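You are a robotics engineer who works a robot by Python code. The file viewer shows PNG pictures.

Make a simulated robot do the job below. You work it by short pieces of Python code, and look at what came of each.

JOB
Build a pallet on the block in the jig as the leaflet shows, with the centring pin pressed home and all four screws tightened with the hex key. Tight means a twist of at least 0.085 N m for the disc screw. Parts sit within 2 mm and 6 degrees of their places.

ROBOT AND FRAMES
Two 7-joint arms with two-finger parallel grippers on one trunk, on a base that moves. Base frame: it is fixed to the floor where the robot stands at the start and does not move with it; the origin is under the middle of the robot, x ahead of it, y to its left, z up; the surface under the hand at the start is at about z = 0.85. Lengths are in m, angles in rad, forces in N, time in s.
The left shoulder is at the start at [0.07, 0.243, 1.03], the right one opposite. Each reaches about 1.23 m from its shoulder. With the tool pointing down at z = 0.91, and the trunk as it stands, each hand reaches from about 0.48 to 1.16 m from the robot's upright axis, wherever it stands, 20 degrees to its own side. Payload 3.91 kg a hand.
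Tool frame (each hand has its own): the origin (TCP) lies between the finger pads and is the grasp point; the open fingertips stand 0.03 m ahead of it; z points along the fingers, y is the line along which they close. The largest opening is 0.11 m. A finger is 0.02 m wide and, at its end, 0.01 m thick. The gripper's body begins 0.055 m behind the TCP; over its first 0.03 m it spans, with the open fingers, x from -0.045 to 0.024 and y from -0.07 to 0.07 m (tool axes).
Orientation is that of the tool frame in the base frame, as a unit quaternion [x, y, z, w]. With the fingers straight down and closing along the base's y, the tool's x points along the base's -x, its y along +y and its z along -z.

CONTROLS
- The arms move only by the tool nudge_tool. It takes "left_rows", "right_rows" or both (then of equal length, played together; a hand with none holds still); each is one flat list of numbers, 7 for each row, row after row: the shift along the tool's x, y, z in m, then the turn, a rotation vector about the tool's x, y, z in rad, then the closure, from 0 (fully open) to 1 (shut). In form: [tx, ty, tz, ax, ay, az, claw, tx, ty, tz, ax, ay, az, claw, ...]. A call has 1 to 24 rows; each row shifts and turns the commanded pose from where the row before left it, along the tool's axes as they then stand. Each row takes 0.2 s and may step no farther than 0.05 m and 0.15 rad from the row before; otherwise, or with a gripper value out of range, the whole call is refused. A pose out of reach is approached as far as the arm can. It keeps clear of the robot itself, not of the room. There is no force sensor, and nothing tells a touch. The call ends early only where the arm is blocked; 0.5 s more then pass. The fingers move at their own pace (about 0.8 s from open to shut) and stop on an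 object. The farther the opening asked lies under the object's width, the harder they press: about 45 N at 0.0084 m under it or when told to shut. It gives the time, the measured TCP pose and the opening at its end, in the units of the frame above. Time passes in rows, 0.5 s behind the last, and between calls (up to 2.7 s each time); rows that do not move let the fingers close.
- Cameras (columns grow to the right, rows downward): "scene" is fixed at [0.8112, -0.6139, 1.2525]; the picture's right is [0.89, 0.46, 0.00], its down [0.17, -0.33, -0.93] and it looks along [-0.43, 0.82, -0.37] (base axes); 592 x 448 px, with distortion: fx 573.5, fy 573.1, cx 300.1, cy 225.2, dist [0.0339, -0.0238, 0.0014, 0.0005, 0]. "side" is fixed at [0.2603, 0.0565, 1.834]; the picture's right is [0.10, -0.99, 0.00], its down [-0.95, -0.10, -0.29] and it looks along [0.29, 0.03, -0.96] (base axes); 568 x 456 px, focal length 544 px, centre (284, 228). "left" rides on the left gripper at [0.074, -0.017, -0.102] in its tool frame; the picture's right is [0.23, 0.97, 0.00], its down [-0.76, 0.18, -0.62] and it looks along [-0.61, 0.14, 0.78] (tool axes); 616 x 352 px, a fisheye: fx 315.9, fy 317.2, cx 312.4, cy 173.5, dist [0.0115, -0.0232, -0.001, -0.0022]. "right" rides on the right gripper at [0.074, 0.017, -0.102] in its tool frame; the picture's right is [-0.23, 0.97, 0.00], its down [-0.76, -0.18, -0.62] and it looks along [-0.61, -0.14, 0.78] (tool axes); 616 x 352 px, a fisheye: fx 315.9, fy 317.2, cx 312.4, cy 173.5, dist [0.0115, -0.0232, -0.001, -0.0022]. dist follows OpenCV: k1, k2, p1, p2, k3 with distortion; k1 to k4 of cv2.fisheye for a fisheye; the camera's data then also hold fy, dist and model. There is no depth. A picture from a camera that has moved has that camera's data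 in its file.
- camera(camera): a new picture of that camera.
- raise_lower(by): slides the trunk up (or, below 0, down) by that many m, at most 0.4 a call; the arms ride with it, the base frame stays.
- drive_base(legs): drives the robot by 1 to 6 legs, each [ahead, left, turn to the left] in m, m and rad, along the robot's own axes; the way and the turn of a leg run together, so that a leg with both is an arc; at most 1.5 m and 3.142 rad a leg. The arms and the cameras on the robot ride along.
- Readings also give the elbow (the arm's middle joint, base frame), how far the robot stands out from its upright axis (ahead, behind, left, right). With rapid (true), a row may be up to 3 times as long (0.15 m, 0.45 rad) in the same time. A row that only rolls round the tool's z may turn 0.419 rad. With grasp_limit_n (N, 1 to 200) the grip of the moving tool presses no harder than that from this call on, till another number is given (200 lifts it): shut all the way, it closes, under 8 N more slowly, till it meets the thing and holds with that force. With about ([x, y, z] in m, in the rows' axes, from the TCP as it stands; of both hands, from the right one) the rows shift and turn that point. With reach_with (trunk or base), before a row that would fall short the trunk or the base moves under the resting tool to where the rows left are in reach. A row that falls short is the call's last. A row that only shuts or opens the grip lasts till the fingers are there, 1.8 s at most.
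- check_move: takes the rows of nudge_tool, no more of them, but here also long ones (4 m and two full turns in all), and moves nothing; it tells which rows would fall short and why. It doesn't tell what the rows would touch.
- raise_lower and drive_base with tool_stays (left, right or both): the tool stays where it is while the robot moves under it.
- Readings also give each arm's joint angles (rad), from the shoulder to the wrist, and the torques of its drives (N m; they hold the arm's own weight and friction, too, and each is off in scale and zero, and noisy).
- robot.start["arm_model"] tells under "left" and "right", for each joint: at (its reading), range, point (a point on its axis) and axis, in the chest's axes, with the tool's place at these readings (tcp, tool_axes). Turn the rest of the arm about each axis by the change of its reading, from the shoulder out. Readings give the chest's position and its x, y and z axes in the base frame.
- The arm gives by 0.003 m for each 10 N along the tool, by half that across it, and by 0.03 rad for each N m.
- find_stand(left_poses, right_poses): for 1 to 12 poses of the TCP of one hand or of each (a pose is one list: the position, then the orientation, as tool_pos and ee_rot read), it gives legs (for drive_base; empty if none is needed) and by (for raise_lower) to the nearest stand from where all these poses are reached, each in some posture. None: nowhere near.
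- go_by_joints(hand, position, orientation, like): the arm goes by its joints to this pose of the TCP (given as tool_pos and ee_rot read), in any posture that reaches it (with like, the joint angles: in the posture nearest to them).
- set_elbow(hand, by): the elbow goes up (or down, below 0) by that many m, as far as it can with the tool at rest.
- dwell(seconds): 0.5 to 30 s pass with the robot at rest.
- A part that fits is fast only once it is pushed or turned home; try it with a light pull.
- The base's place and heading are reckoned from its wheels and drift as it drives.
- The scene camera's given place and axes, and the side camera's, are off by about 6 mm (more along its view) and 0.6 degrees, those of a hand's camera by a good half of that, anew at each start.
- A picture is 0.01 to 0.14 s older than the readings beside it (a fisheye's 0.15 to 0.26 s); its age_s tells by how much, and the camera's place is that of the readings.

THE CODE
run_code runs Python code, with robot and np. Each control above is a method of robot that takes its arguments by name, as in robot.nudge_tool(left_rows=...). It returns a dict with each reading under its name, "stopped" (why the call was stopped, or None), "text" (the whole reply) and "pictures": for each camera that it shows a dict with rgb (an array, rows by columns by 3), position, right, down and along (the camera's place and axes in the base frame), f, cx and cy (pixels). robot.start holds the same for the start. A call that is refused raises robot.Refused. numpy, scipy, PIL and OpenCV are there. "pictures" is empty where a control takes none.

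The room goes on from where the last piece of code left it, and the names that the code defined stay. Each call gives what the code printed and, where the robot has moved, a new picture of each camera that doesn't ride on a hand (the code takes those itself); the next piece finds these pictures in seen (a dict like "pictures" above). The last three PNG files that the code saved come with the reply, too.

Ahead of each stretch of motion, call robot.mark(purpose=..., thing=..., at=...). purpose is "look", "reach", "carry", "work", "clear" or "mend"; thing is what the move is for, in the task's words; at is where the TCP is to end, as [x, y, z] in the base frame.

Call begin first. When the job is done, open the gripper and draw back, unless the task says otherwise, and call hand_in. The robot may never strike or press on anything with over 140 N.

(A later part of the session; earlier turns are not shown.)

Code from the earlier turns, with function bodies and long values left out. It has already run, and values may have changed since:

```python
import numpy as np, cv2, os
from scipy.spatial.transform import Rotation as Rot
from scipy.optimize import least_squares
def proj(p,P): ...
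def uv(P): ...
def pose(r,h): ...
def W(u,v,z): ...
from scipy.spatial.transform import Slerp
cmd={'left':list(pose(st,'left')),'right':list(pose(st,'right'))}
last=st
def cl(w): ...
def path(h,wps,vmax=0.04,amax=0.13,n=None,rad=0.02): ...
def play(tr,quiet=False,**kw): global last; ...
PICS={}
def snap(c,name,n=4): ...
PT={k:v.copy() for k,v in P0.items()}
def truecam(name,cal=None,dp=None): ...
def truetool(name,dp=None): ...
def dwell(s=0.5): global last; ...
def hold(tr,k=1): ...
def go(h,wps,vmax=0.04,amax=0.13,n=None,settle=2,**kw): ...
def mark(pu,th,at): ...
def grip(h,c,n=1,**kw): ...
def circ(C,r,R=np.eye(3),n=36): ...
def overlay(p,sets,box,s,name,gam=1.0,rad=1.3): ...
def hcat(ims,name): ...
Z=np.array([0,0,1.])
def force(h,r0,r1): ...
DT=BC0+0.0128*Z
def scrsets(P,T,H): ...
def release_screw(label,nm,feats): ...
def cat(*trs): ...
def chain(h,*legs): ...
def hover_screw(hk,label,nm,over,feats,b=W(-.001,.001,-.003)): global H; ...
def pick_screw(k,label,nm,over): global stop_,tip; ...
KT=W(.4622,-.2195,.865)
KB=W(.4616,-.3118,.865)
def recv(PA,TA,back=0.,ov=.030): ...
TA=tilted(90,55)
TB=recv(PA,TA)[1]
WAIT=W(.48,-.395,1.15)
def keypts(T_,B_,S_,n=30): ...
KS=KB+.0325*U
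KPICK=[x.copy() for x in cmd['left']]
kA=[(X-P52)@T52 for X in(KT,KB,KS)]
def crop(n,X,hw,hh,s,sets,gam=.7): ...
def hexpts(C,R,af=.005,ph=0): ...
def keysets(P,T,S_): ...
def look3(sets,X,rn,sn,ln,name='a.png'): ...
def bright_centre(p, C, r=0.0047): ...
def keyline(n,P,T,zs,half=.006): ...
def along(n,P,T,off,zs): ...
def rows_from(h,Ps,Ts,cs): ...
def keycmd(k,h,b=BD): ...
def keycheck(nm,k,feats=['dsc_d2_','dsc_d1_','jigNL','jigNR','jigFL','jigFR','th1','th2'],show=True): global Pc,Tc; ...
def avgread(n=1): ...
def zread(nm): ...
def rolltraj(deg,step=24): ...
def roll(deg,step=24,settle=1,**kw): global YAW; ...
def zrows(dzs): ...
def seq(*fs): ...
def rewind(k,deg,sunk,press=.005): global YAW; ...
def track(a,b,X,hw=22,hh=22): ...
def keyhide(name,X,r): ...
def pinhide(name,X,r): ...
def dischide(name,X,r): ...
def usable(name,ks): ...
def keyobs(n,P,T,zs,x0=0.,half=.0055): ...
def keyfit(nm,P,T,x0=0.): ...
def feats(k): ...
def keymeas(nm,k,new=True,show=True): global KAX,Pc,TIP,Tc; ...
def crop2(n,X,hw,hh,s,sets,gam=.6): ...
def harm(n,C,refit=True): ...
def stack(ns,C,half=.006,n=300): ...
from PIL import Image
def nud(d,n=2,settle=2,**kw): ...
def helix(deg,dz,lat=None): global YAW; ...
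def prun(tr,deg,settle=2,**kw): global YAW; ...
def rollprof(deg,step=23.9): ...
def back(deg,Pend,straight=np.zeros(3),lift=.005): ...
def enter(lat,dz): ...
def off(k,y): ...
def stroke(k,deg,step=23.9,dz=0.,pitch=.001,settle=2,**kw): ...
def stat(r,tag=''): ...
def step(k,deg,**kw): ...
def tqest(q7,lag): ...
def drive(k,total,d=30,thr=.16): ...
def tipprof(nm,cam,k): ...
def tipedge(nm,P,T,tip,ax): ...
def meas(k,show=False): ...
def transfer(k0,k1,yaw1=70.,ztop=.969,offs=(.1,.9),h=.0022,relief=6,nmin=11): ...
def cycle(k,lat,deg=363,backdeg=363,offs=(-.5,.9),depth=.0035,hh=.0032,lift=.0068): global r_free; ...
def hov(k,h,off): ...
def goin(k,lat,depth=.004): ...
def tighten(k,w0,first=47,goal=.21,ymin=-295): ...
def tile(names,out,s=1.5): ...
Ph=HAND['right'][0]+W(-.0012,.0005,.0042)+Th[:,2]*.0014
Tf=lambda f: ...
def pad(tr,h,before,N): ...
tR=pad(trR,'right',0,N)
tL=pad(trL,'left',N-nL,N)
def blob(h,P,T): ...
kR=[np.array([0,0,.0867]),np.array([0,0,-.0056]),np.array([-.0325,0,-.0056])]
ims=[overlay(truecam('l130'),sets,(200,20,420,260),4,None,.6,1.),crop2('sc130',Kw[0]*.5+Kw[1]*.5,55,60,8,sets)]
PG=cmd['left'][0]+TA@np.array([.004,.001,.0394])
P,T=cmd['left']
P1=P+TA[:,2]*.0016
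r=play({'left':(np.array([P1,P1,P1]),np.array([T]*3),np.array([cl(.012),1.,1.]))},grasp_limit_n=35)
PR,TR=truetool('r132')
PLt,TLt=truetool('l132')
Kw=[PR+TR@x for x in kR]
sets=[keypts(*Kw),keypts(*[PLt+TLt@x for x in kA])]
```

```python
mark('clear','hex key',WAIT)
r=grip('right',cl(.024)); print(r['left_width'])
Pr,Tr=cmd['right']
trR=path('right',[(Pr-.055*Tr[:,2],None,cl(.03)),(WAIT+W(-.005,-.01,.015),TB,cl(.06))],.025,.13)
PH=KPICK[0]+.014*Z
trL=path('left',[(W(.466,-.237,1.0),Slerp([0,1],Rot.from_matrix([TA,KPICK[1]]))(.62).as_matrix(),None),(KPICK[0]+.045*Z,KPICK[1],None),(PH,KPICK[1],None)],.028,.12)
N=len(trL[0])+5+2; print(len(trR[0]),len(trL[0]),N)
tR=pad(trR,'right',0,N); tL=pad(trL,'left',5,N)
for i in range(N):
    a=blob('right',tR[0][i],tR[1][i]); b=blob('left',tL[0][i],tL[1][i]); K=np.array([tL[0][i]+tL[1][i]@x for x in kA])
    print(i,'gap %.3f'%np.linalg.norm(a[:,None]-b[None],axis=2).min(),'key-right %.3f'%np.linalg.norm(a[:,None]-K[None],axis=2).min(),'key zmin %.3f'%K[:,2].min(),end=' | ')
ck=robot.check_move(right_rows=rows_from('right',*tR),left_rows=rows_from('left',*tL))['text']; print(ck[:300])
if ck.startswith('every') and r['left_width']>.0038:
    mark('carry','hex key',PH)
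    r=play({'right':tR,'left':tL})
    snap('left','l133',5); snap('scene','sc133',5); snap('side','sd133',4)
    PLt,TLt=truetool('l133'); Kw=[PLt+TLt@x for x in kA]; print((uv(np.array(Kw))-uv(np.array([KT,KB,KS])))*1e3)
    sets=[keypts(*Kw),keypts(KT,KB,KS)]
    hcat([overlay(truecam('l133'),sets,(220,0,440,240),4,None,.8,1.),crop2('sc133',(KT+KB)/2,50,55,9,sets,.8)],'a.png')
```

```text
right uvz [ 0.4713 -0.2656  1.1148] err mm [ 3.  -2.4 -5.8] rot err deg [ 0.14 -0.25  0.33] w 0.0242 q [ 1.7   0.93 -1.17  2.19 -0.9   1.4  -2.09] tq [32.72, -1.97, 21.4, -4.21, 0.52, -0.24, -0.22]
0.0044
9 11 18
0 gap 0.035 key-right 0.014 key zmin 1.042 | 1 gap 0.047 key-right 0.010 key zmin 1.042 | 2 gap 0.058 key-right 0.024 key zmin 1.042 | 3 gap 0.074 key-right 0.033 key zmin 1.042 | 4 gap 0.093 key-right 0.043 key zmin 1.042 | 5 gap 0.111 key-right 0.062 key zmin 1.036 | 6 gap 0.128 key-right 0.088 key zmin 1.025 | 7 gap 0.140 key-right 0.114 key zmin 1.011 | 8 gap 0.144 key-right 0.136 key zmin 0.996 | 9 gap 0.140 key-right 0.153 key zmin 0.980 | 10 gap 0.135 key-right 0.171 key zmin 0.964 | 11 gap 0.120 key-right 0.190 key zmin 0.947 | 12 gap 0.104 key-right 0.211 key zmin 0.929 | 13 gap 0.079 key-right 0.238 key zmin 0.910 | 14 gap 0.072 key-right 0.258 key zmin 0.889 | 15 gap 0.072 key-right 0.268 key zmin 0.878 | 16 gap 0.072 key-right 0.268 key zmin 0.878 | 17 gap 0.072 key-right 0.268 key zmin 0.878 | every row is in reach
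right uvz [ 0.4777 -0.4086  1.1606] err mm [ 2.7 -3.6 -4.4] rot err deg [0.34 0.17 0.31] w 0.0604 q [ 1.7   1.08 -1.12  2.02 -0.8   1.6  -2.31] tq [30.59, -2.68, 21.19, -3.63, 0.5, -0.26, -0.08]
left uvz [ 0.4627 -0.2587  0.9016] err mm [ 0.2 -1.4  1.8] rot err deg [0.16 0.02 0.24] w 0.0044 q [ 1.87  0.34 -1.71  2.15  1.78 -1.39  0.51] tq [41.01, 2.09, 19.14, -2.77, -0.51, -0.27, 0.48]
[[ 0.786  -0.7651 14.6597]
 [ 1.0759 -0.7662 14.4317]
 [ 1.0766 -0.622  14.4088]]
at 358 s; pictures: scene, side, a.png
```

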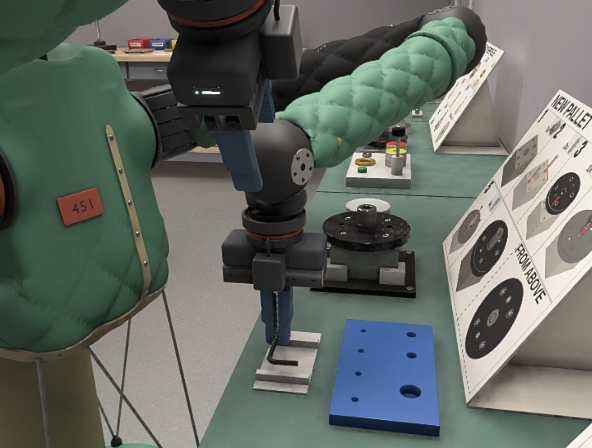

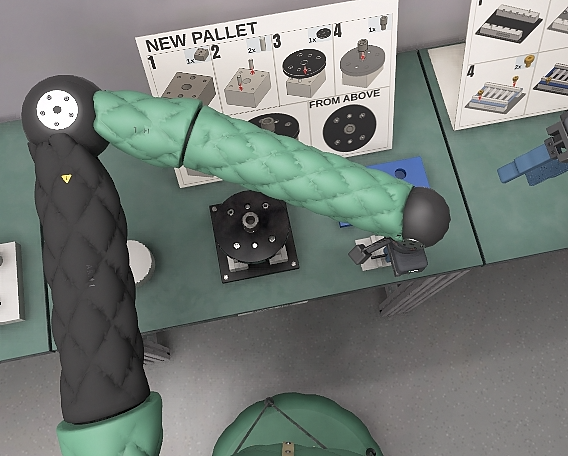

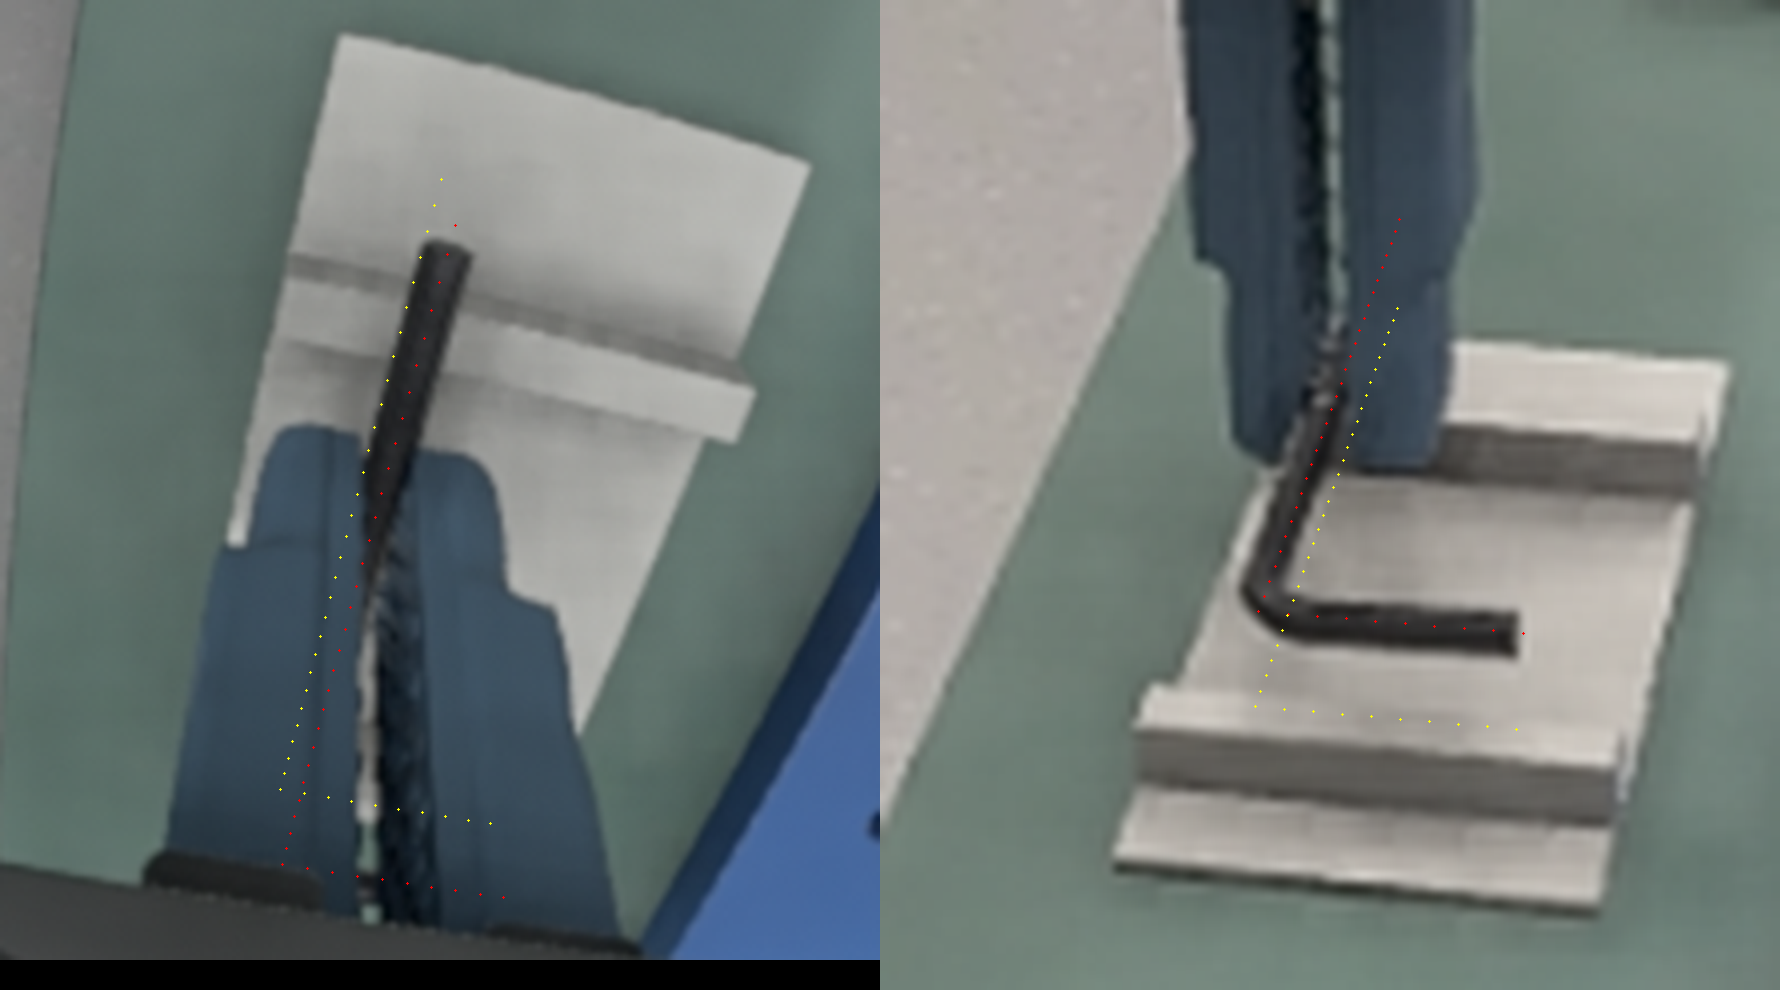

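```python
P,T=cmd['left']; Pd=P+W(-.0003,.0012,-.0145)
mark('carry','hex key',Pd)
r0=last
r=go('left',[(Pd,None,None)],vmax=.006); print(force('left',r0,r))
snap('scene','sc134',5); snap('left','l134',4)
PLt,TLt=truetool('l134'); Kw=[PLt+TLt@x for x in kA]; print((uv(np.array(Kw))-uv(np.array([KT,KB,KS])))*1e3)
sets=[keypts(KT,KB,KS)]
hcat([crop2('sc52',(KT+KB)/2,45,50,9,sets,.8),crop2('sc134',(KT+KB)/2,45,50,9,sets,.8)],'a.png')
```

```text
left uvz [ 0.4621 -0.2568  0.8861] err mm [-0.1 -0.7  0.8] rot err deg [0.16 0.02 0.24] w 0.0044 q [ 1.86  0.34 -1.72  2.15  1.76 -1.38  0.51] tq [39.97, 2.29, 18.48, -2.91, -0.51, -0.42, 0.5]
[ 0.6 -0.2 -1.9]
[[-0.3965  1.4161 -0.3931]
 [-0.0679  1.415  -0.6513]
 [-0.0673  1.5727 -0.6574]]
at 359 s; pictures: scene, side, a.png
```

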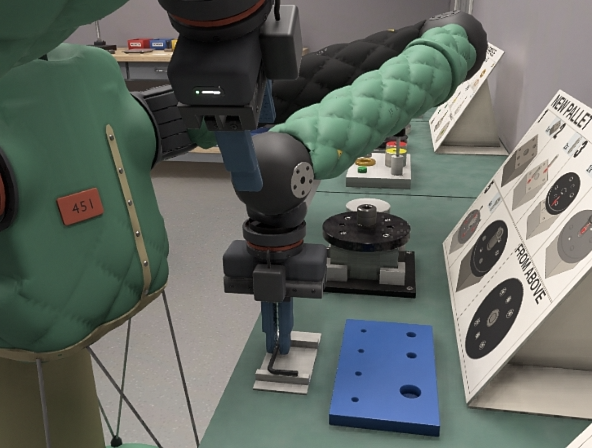

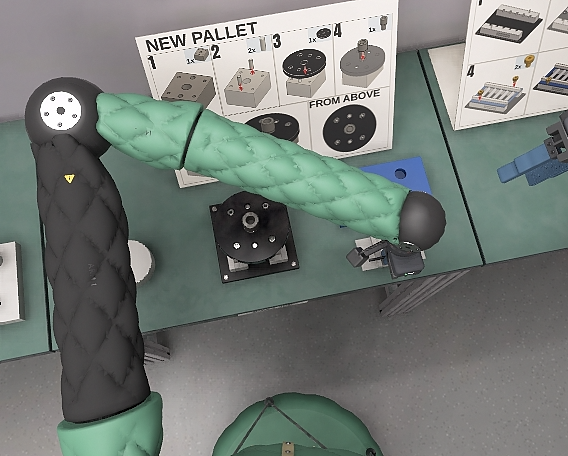

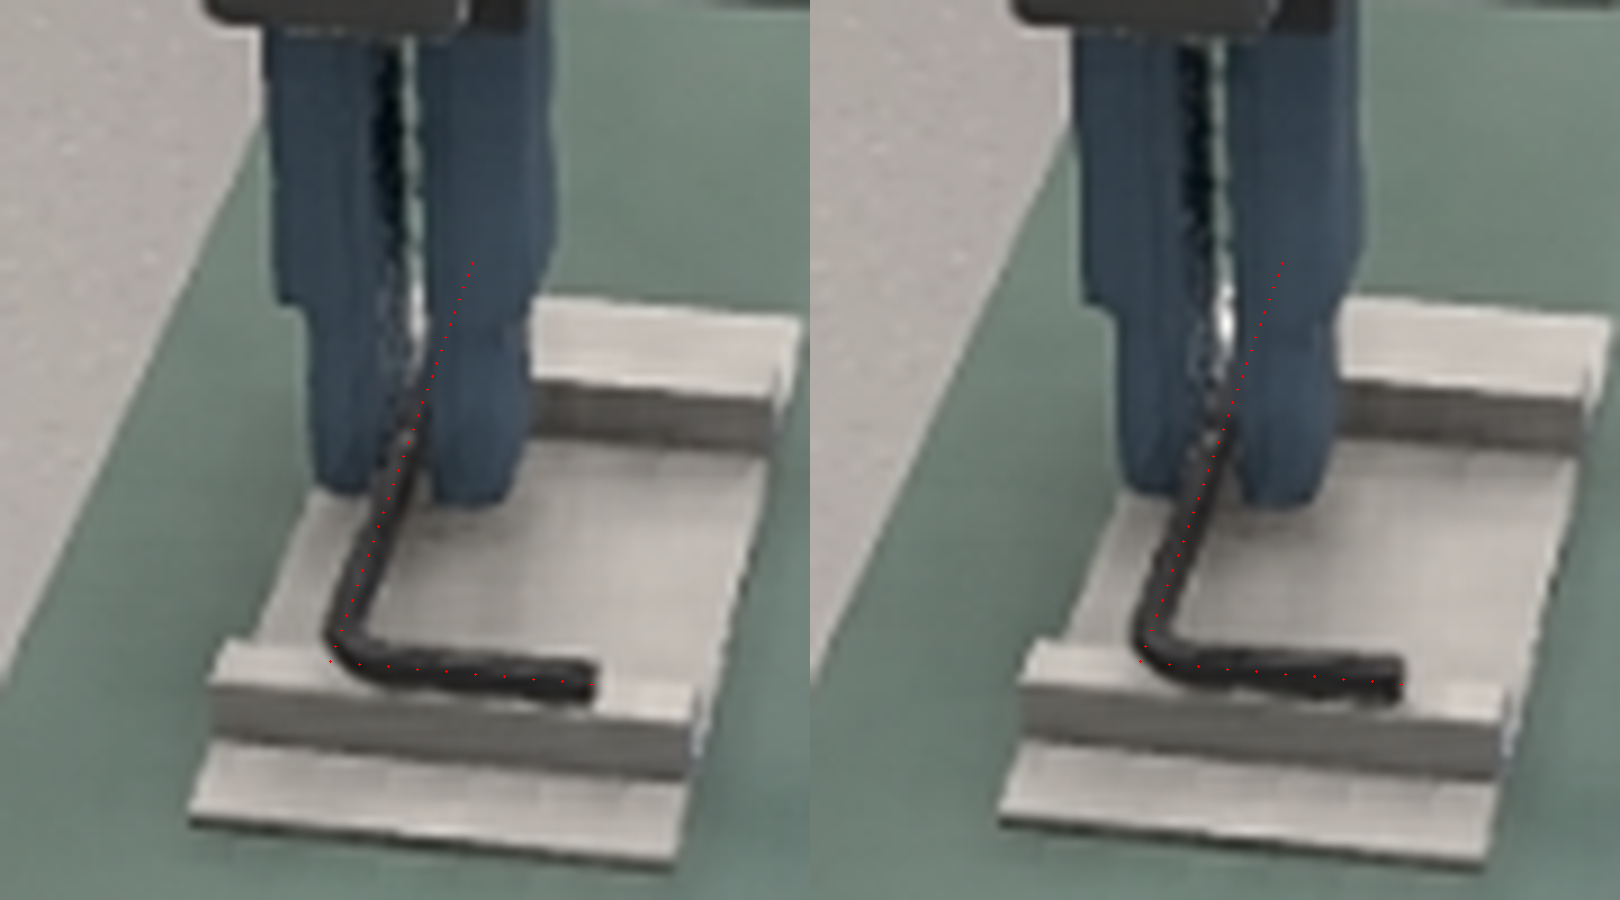

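```python
PE=W(.50,.06,1.10); mark('clear','hex key',PE)
r=grip('left',cl(.022))
P,T=cmd['left']
tr=path('left',[(P+.04*Z,None,cl(.026)),(W(.47,-.20,1.02),None,cl(.06)),(PE,None,cl(.1))],.035,.13)
ck=robot.check_move(left_rows=rows_from('left',*tr))['text']; print(ck[:200])
if ck.startswith('every'):
    r=play(hold({'left':tr},2)); print(r['left_elbow'])
    snap('left','l135',5); snap('scene','sc135',6); snap('side','sd135',6)
    hcat([crop2('sc50',(KT+KB)/2,45,45,9,[keypts(KT,KB,KS)],.8),crop2('sc135',(KT+KB)/2,45,45,9,[keypts(KT,KB,KS)],.8)],'a.png')
    C=W(.5522,-.0233,.92)
    hcat([crop2('sc135',C,62,60,7,[np.array([C])],.7),crop2('sd135',C,55,52,8,[np.array([C])],.7)],'b.png')
    im=np.asarray(PICS['l135']['rgb']); im=(255*(im/255)**.75).astype(np.uint8); Image.fromarray(im).resize((616*3,352*3),Image.LANCZOS).save('c.png')
```

```text
left uvz [ 0.4627 -0.2567  0.8868] err mm [ 0.4 -0.6  1.5] rot err deg [0.07 0.09 0.24] w 0.0226 q [ 1.85  0.34 -1.73  2.15  1.76 -1.38  0.51] tq [41.39, 0.55, 19.18, -2.49, -0.53, -0.32, 0.55]
every row is in reach
left uvz [0.4973 0.0591 1.1016] err mm [-2.7 -0.9  1.6] rot err deg [ 0.3   0.21 -0.08] w 0.1003 q [ 2.09  1.02 -1.46  2.37  2.15 -1.75  0.14] tq [25.85, -15.76, 15.49, -6.72, -0.52, -0.41, 0.48]
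[0.3394, 0.686, 1.1866]
at 363 s; pictures: scene, side, a.png, b.png, c.png
```

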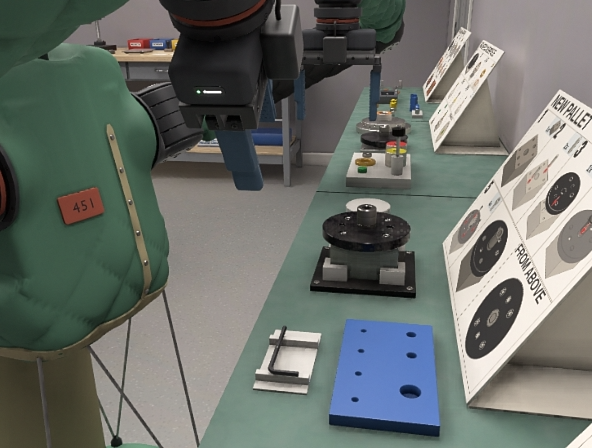

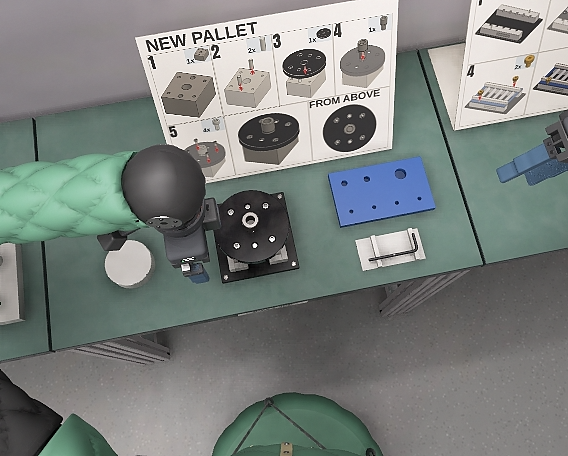

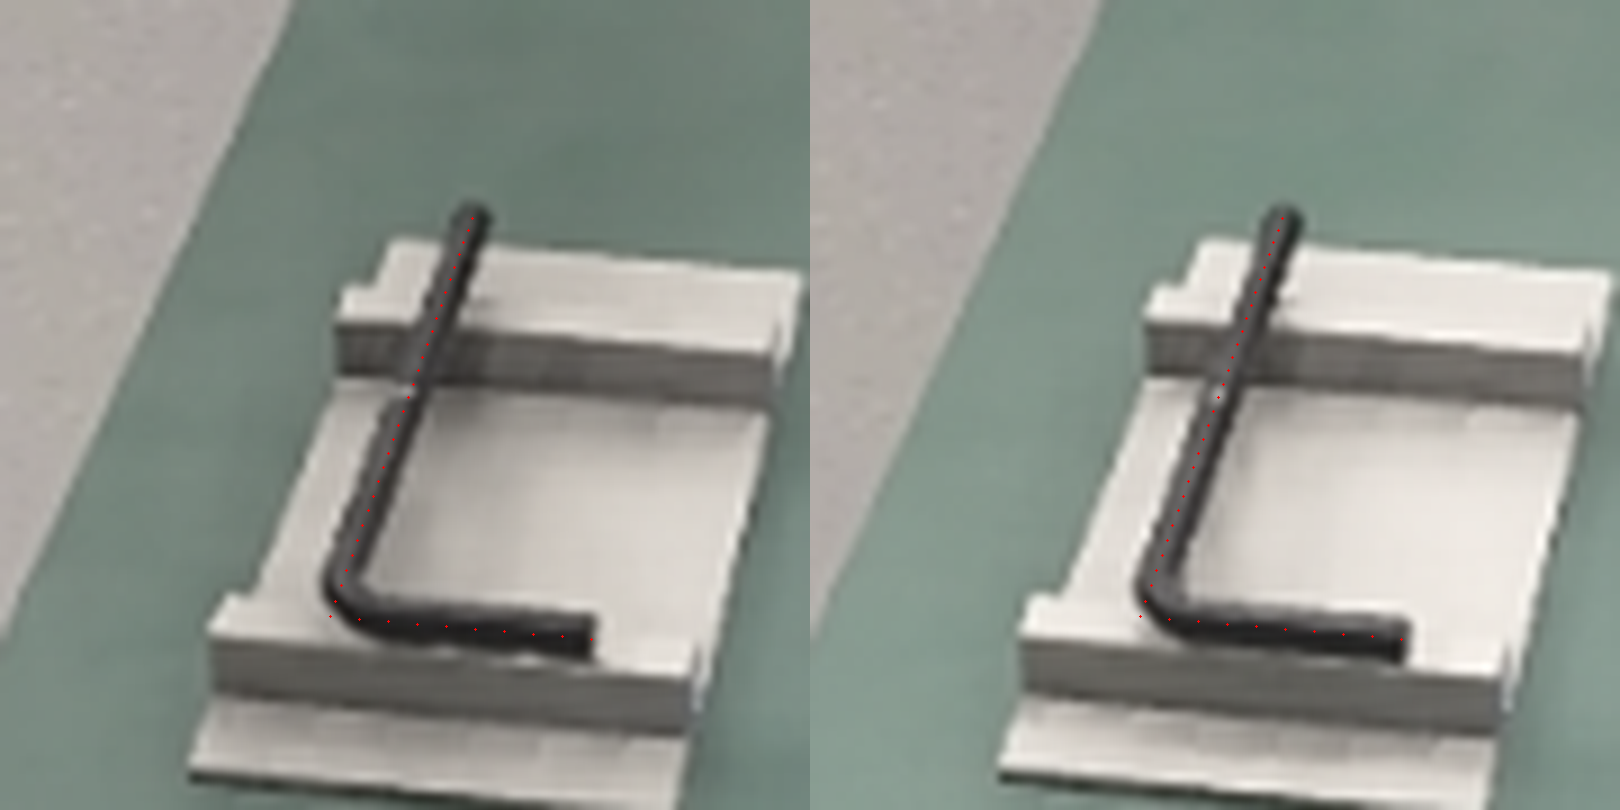

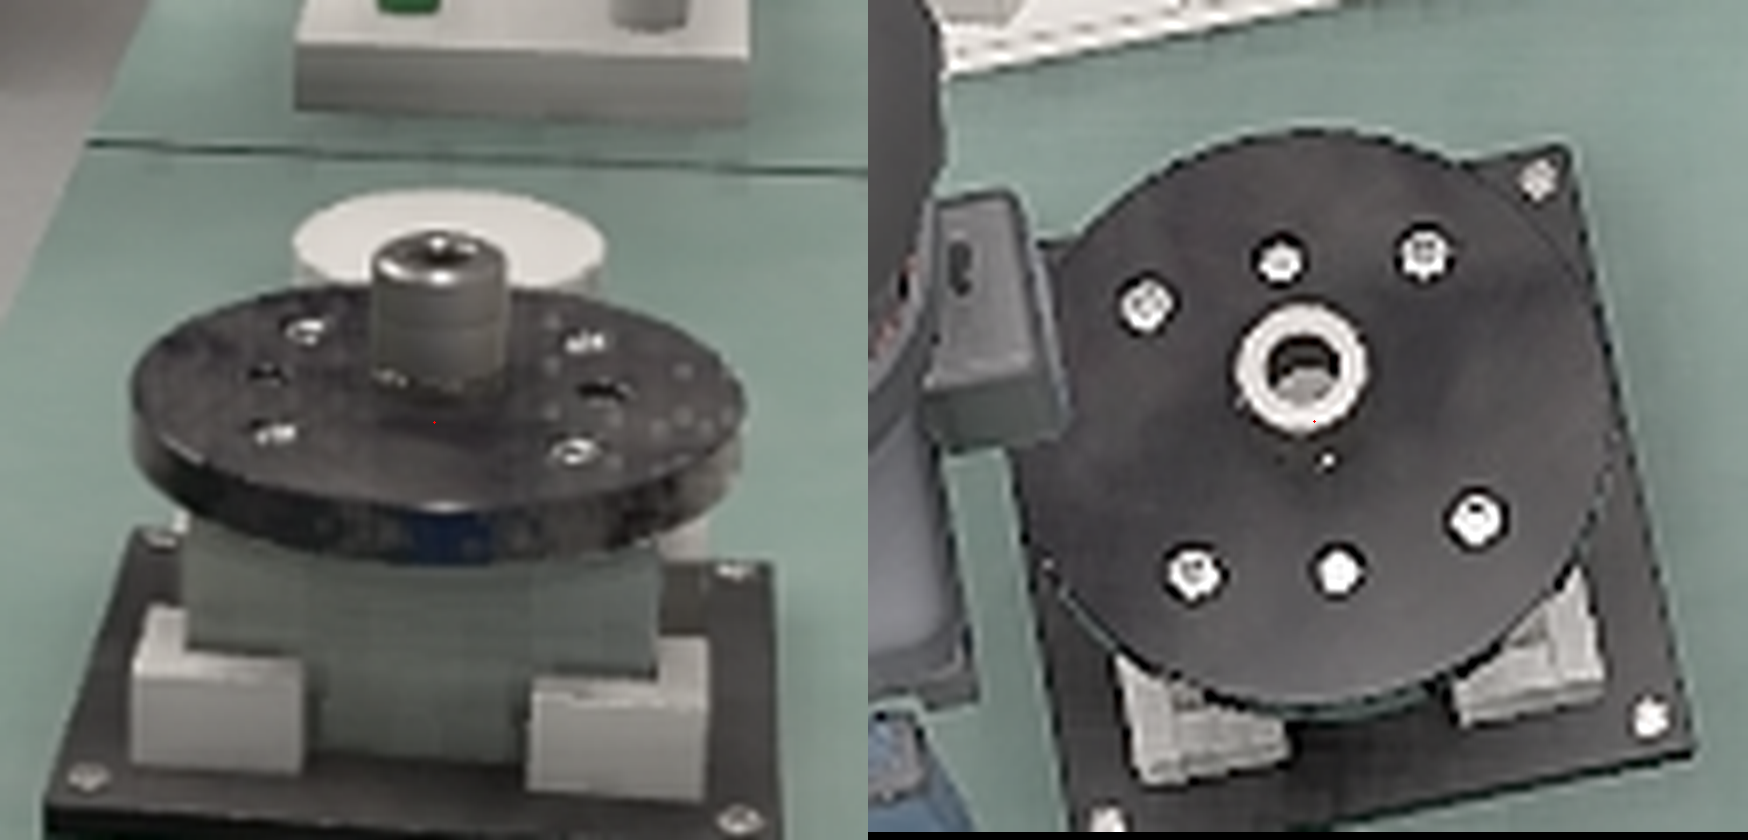

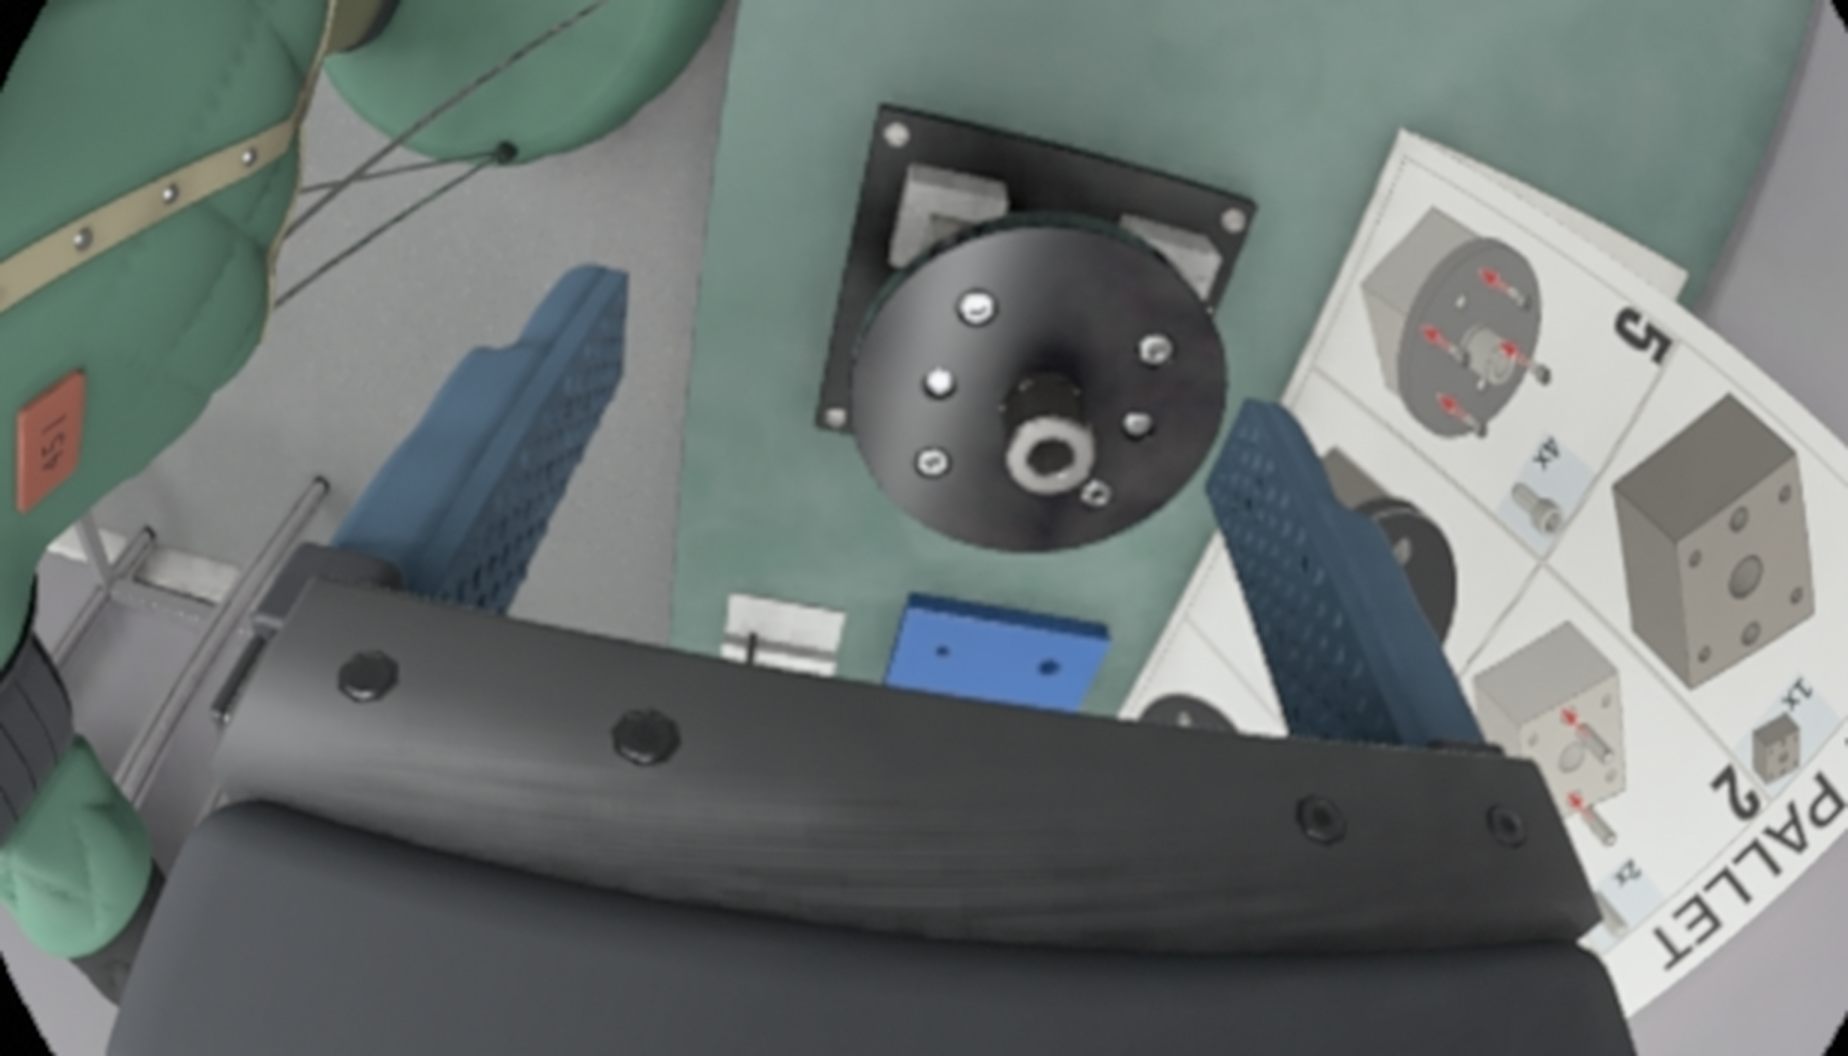

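```python
for nm,X,hw,hh in [('pin top',W(.5522,-.0233,.955),10,7),('disc rim',W(.5522,-.098,.922),30,9),('jig',W(.5522,-.085,.875),40,12),('tray',W(.58,-.28,.865),45,45)]:
    try: print(nm,track('r64s','sc135',X,hw,hh))
    except Exception as ex: print(nm,'failed')
print('widths',last['left_width'],last['right_width'])
tile(['scene0','sc135','side0','sd135'],'a.png',1.35)
pin=[circ(W(.5522,-.0233,.958),.014),circ(W(.5522,-.0233,DT[2]),.014)]
hcat([crop2('sc135',W(.5522,-.0233,.94),24,24,16,pin,.7),crop2('r123l',W(.5522,-.0233,.94),30,32,12,pin,.6)],'b.png')
```

```text
pin top (array([-0.31,  0.06]), 0.993)
disc rim (array([-0.49, -0.17]), 0.986)
jig (array([-0.05, -0.43]), 0.983)
tray (array([-0.04,  0.07]), 0.967)
widths 0.1003 0.0604
at 363 s; pictures: a.png, b.png
```

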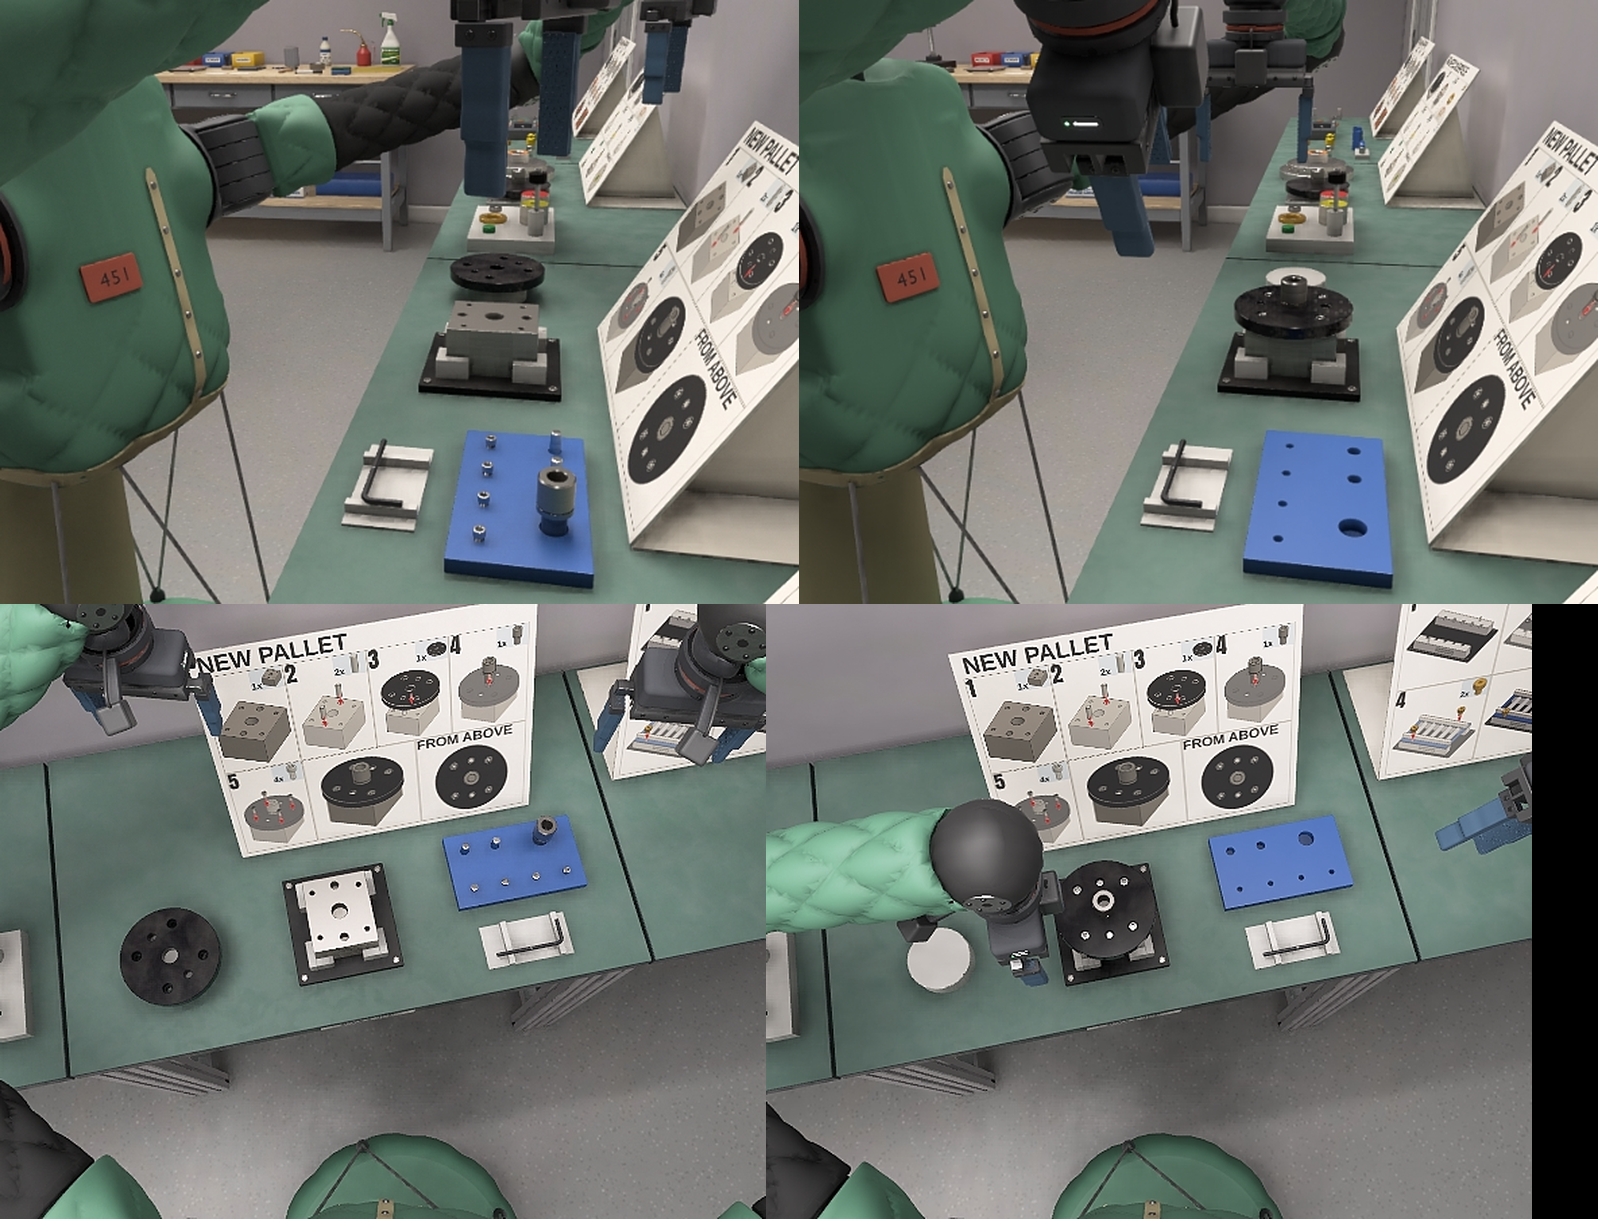

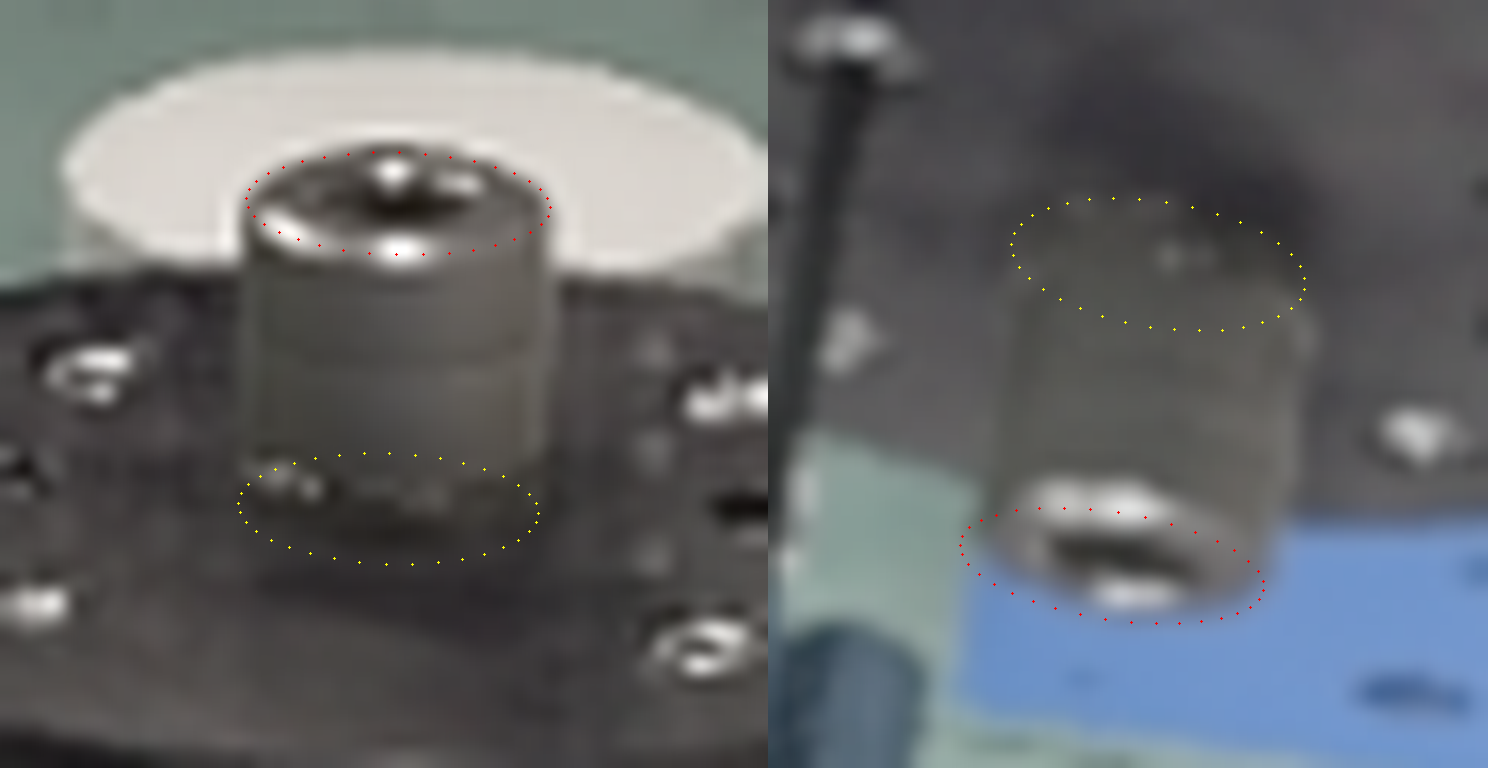

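```python
p=truecam('scene0')
# pin in the tray: top centre from the first pictures
cands={k:uv(v)[0] for k,v in PT.items() if 'pin' in k.lower()}; print(cands)
def ray(p,q):
    f=lambda x:(proj(p,W(x[0],x[1],ZZ))[0]-q)
    return least_squares(f,[.58,-.3]).x
for nm in ['scene0','sc1','sc14']:
    print(nm,PICS[nm]['rgb'].shape)
from scipy.optimize import least_squares
s=least_squares(lambda x:np.r_[proj(truecam('scene0'),W(*x))[0]-[412,354.5],proj(truecam('side0'),W(*x))[0]-[404.5,164.5]],[.58,-.3,.9]); print(s.x,s.fun)
X=W(*s.x)
sets=[circ(X,.014),circ(X-.025*Z,.014),circ(X-.030*Z,.014)]
hcat([crop2('scene0',X-.02*Z,24,34,13,sets,.6),crop2('sc14',X-.02*Z,24,34,13,[np.array([X])],.6),crop2('sc135',W(.5522,-.0233,.94),17,24,18,[np.array([X])],.45)],'a.png')
```

```text
{'pin': array([ 0.6151, -0.3221,  0.9104]), 'pin_': array([ 0.5522, -0.0236,  0.9585])}
scene0 (448, 592, 3)
sc1 (448, 592, 3)
sc14 (448, 592, 3)
[ 0.6148 -0.3216  0.908 ] [-0.1074  0.034  -0.07   -0.1922]
at 363 s; pictures: a.png
```

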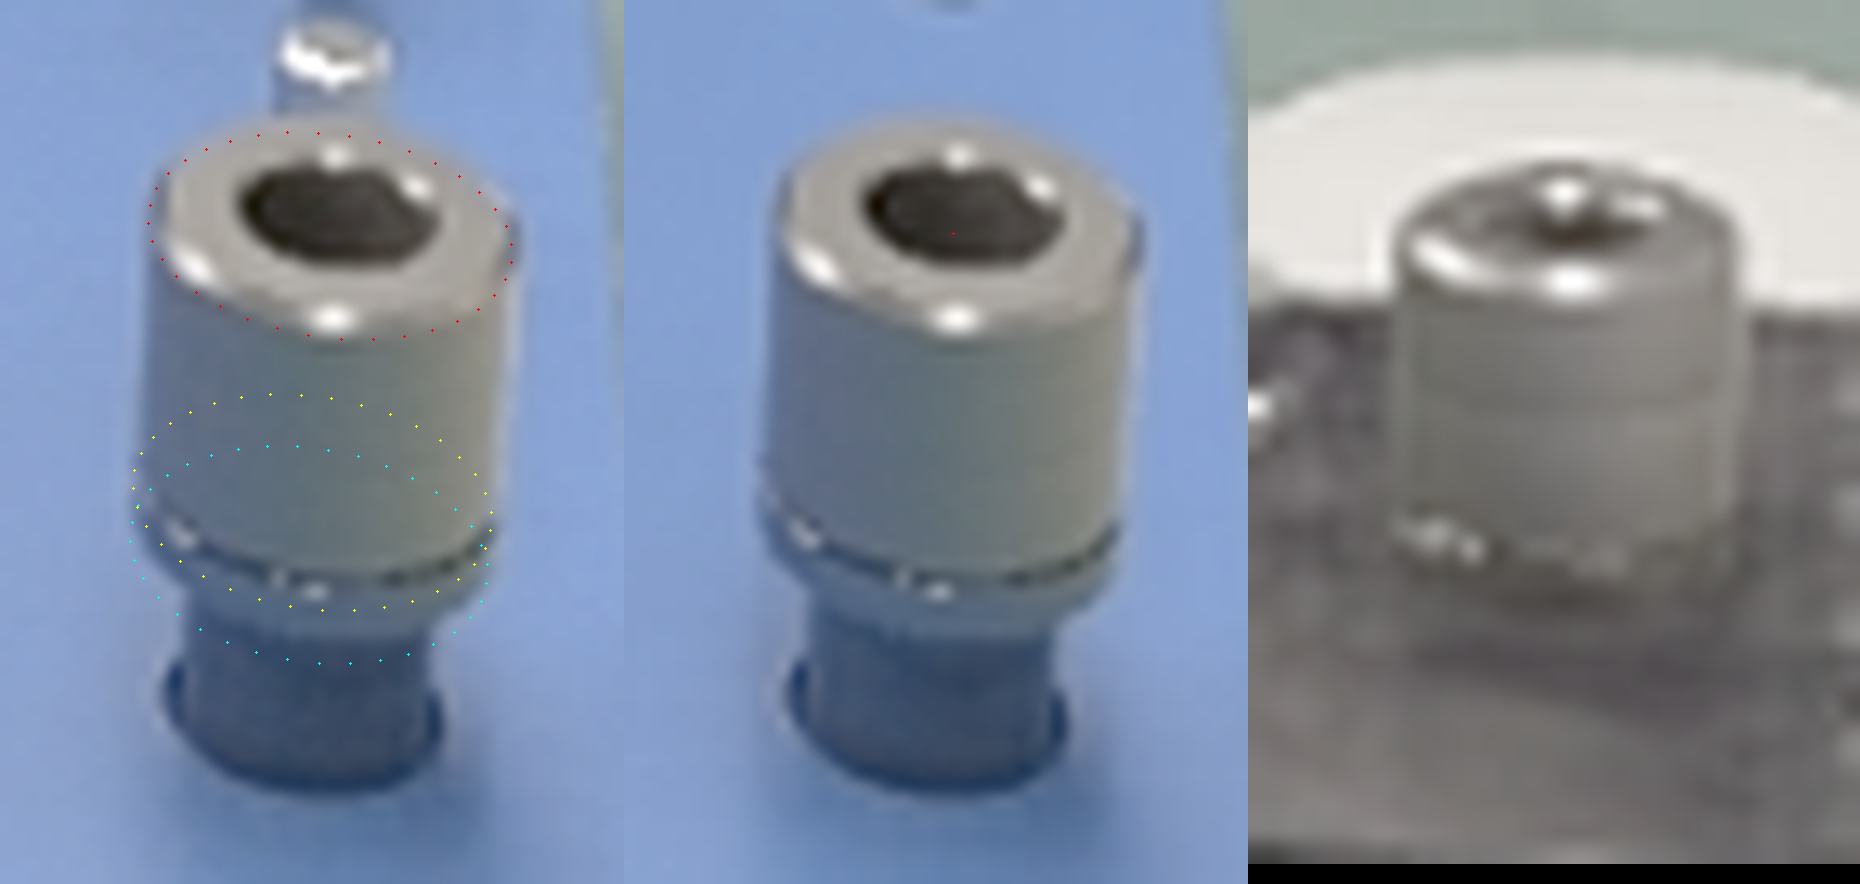

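Request:
hand_in()

```text
Handed in.
```

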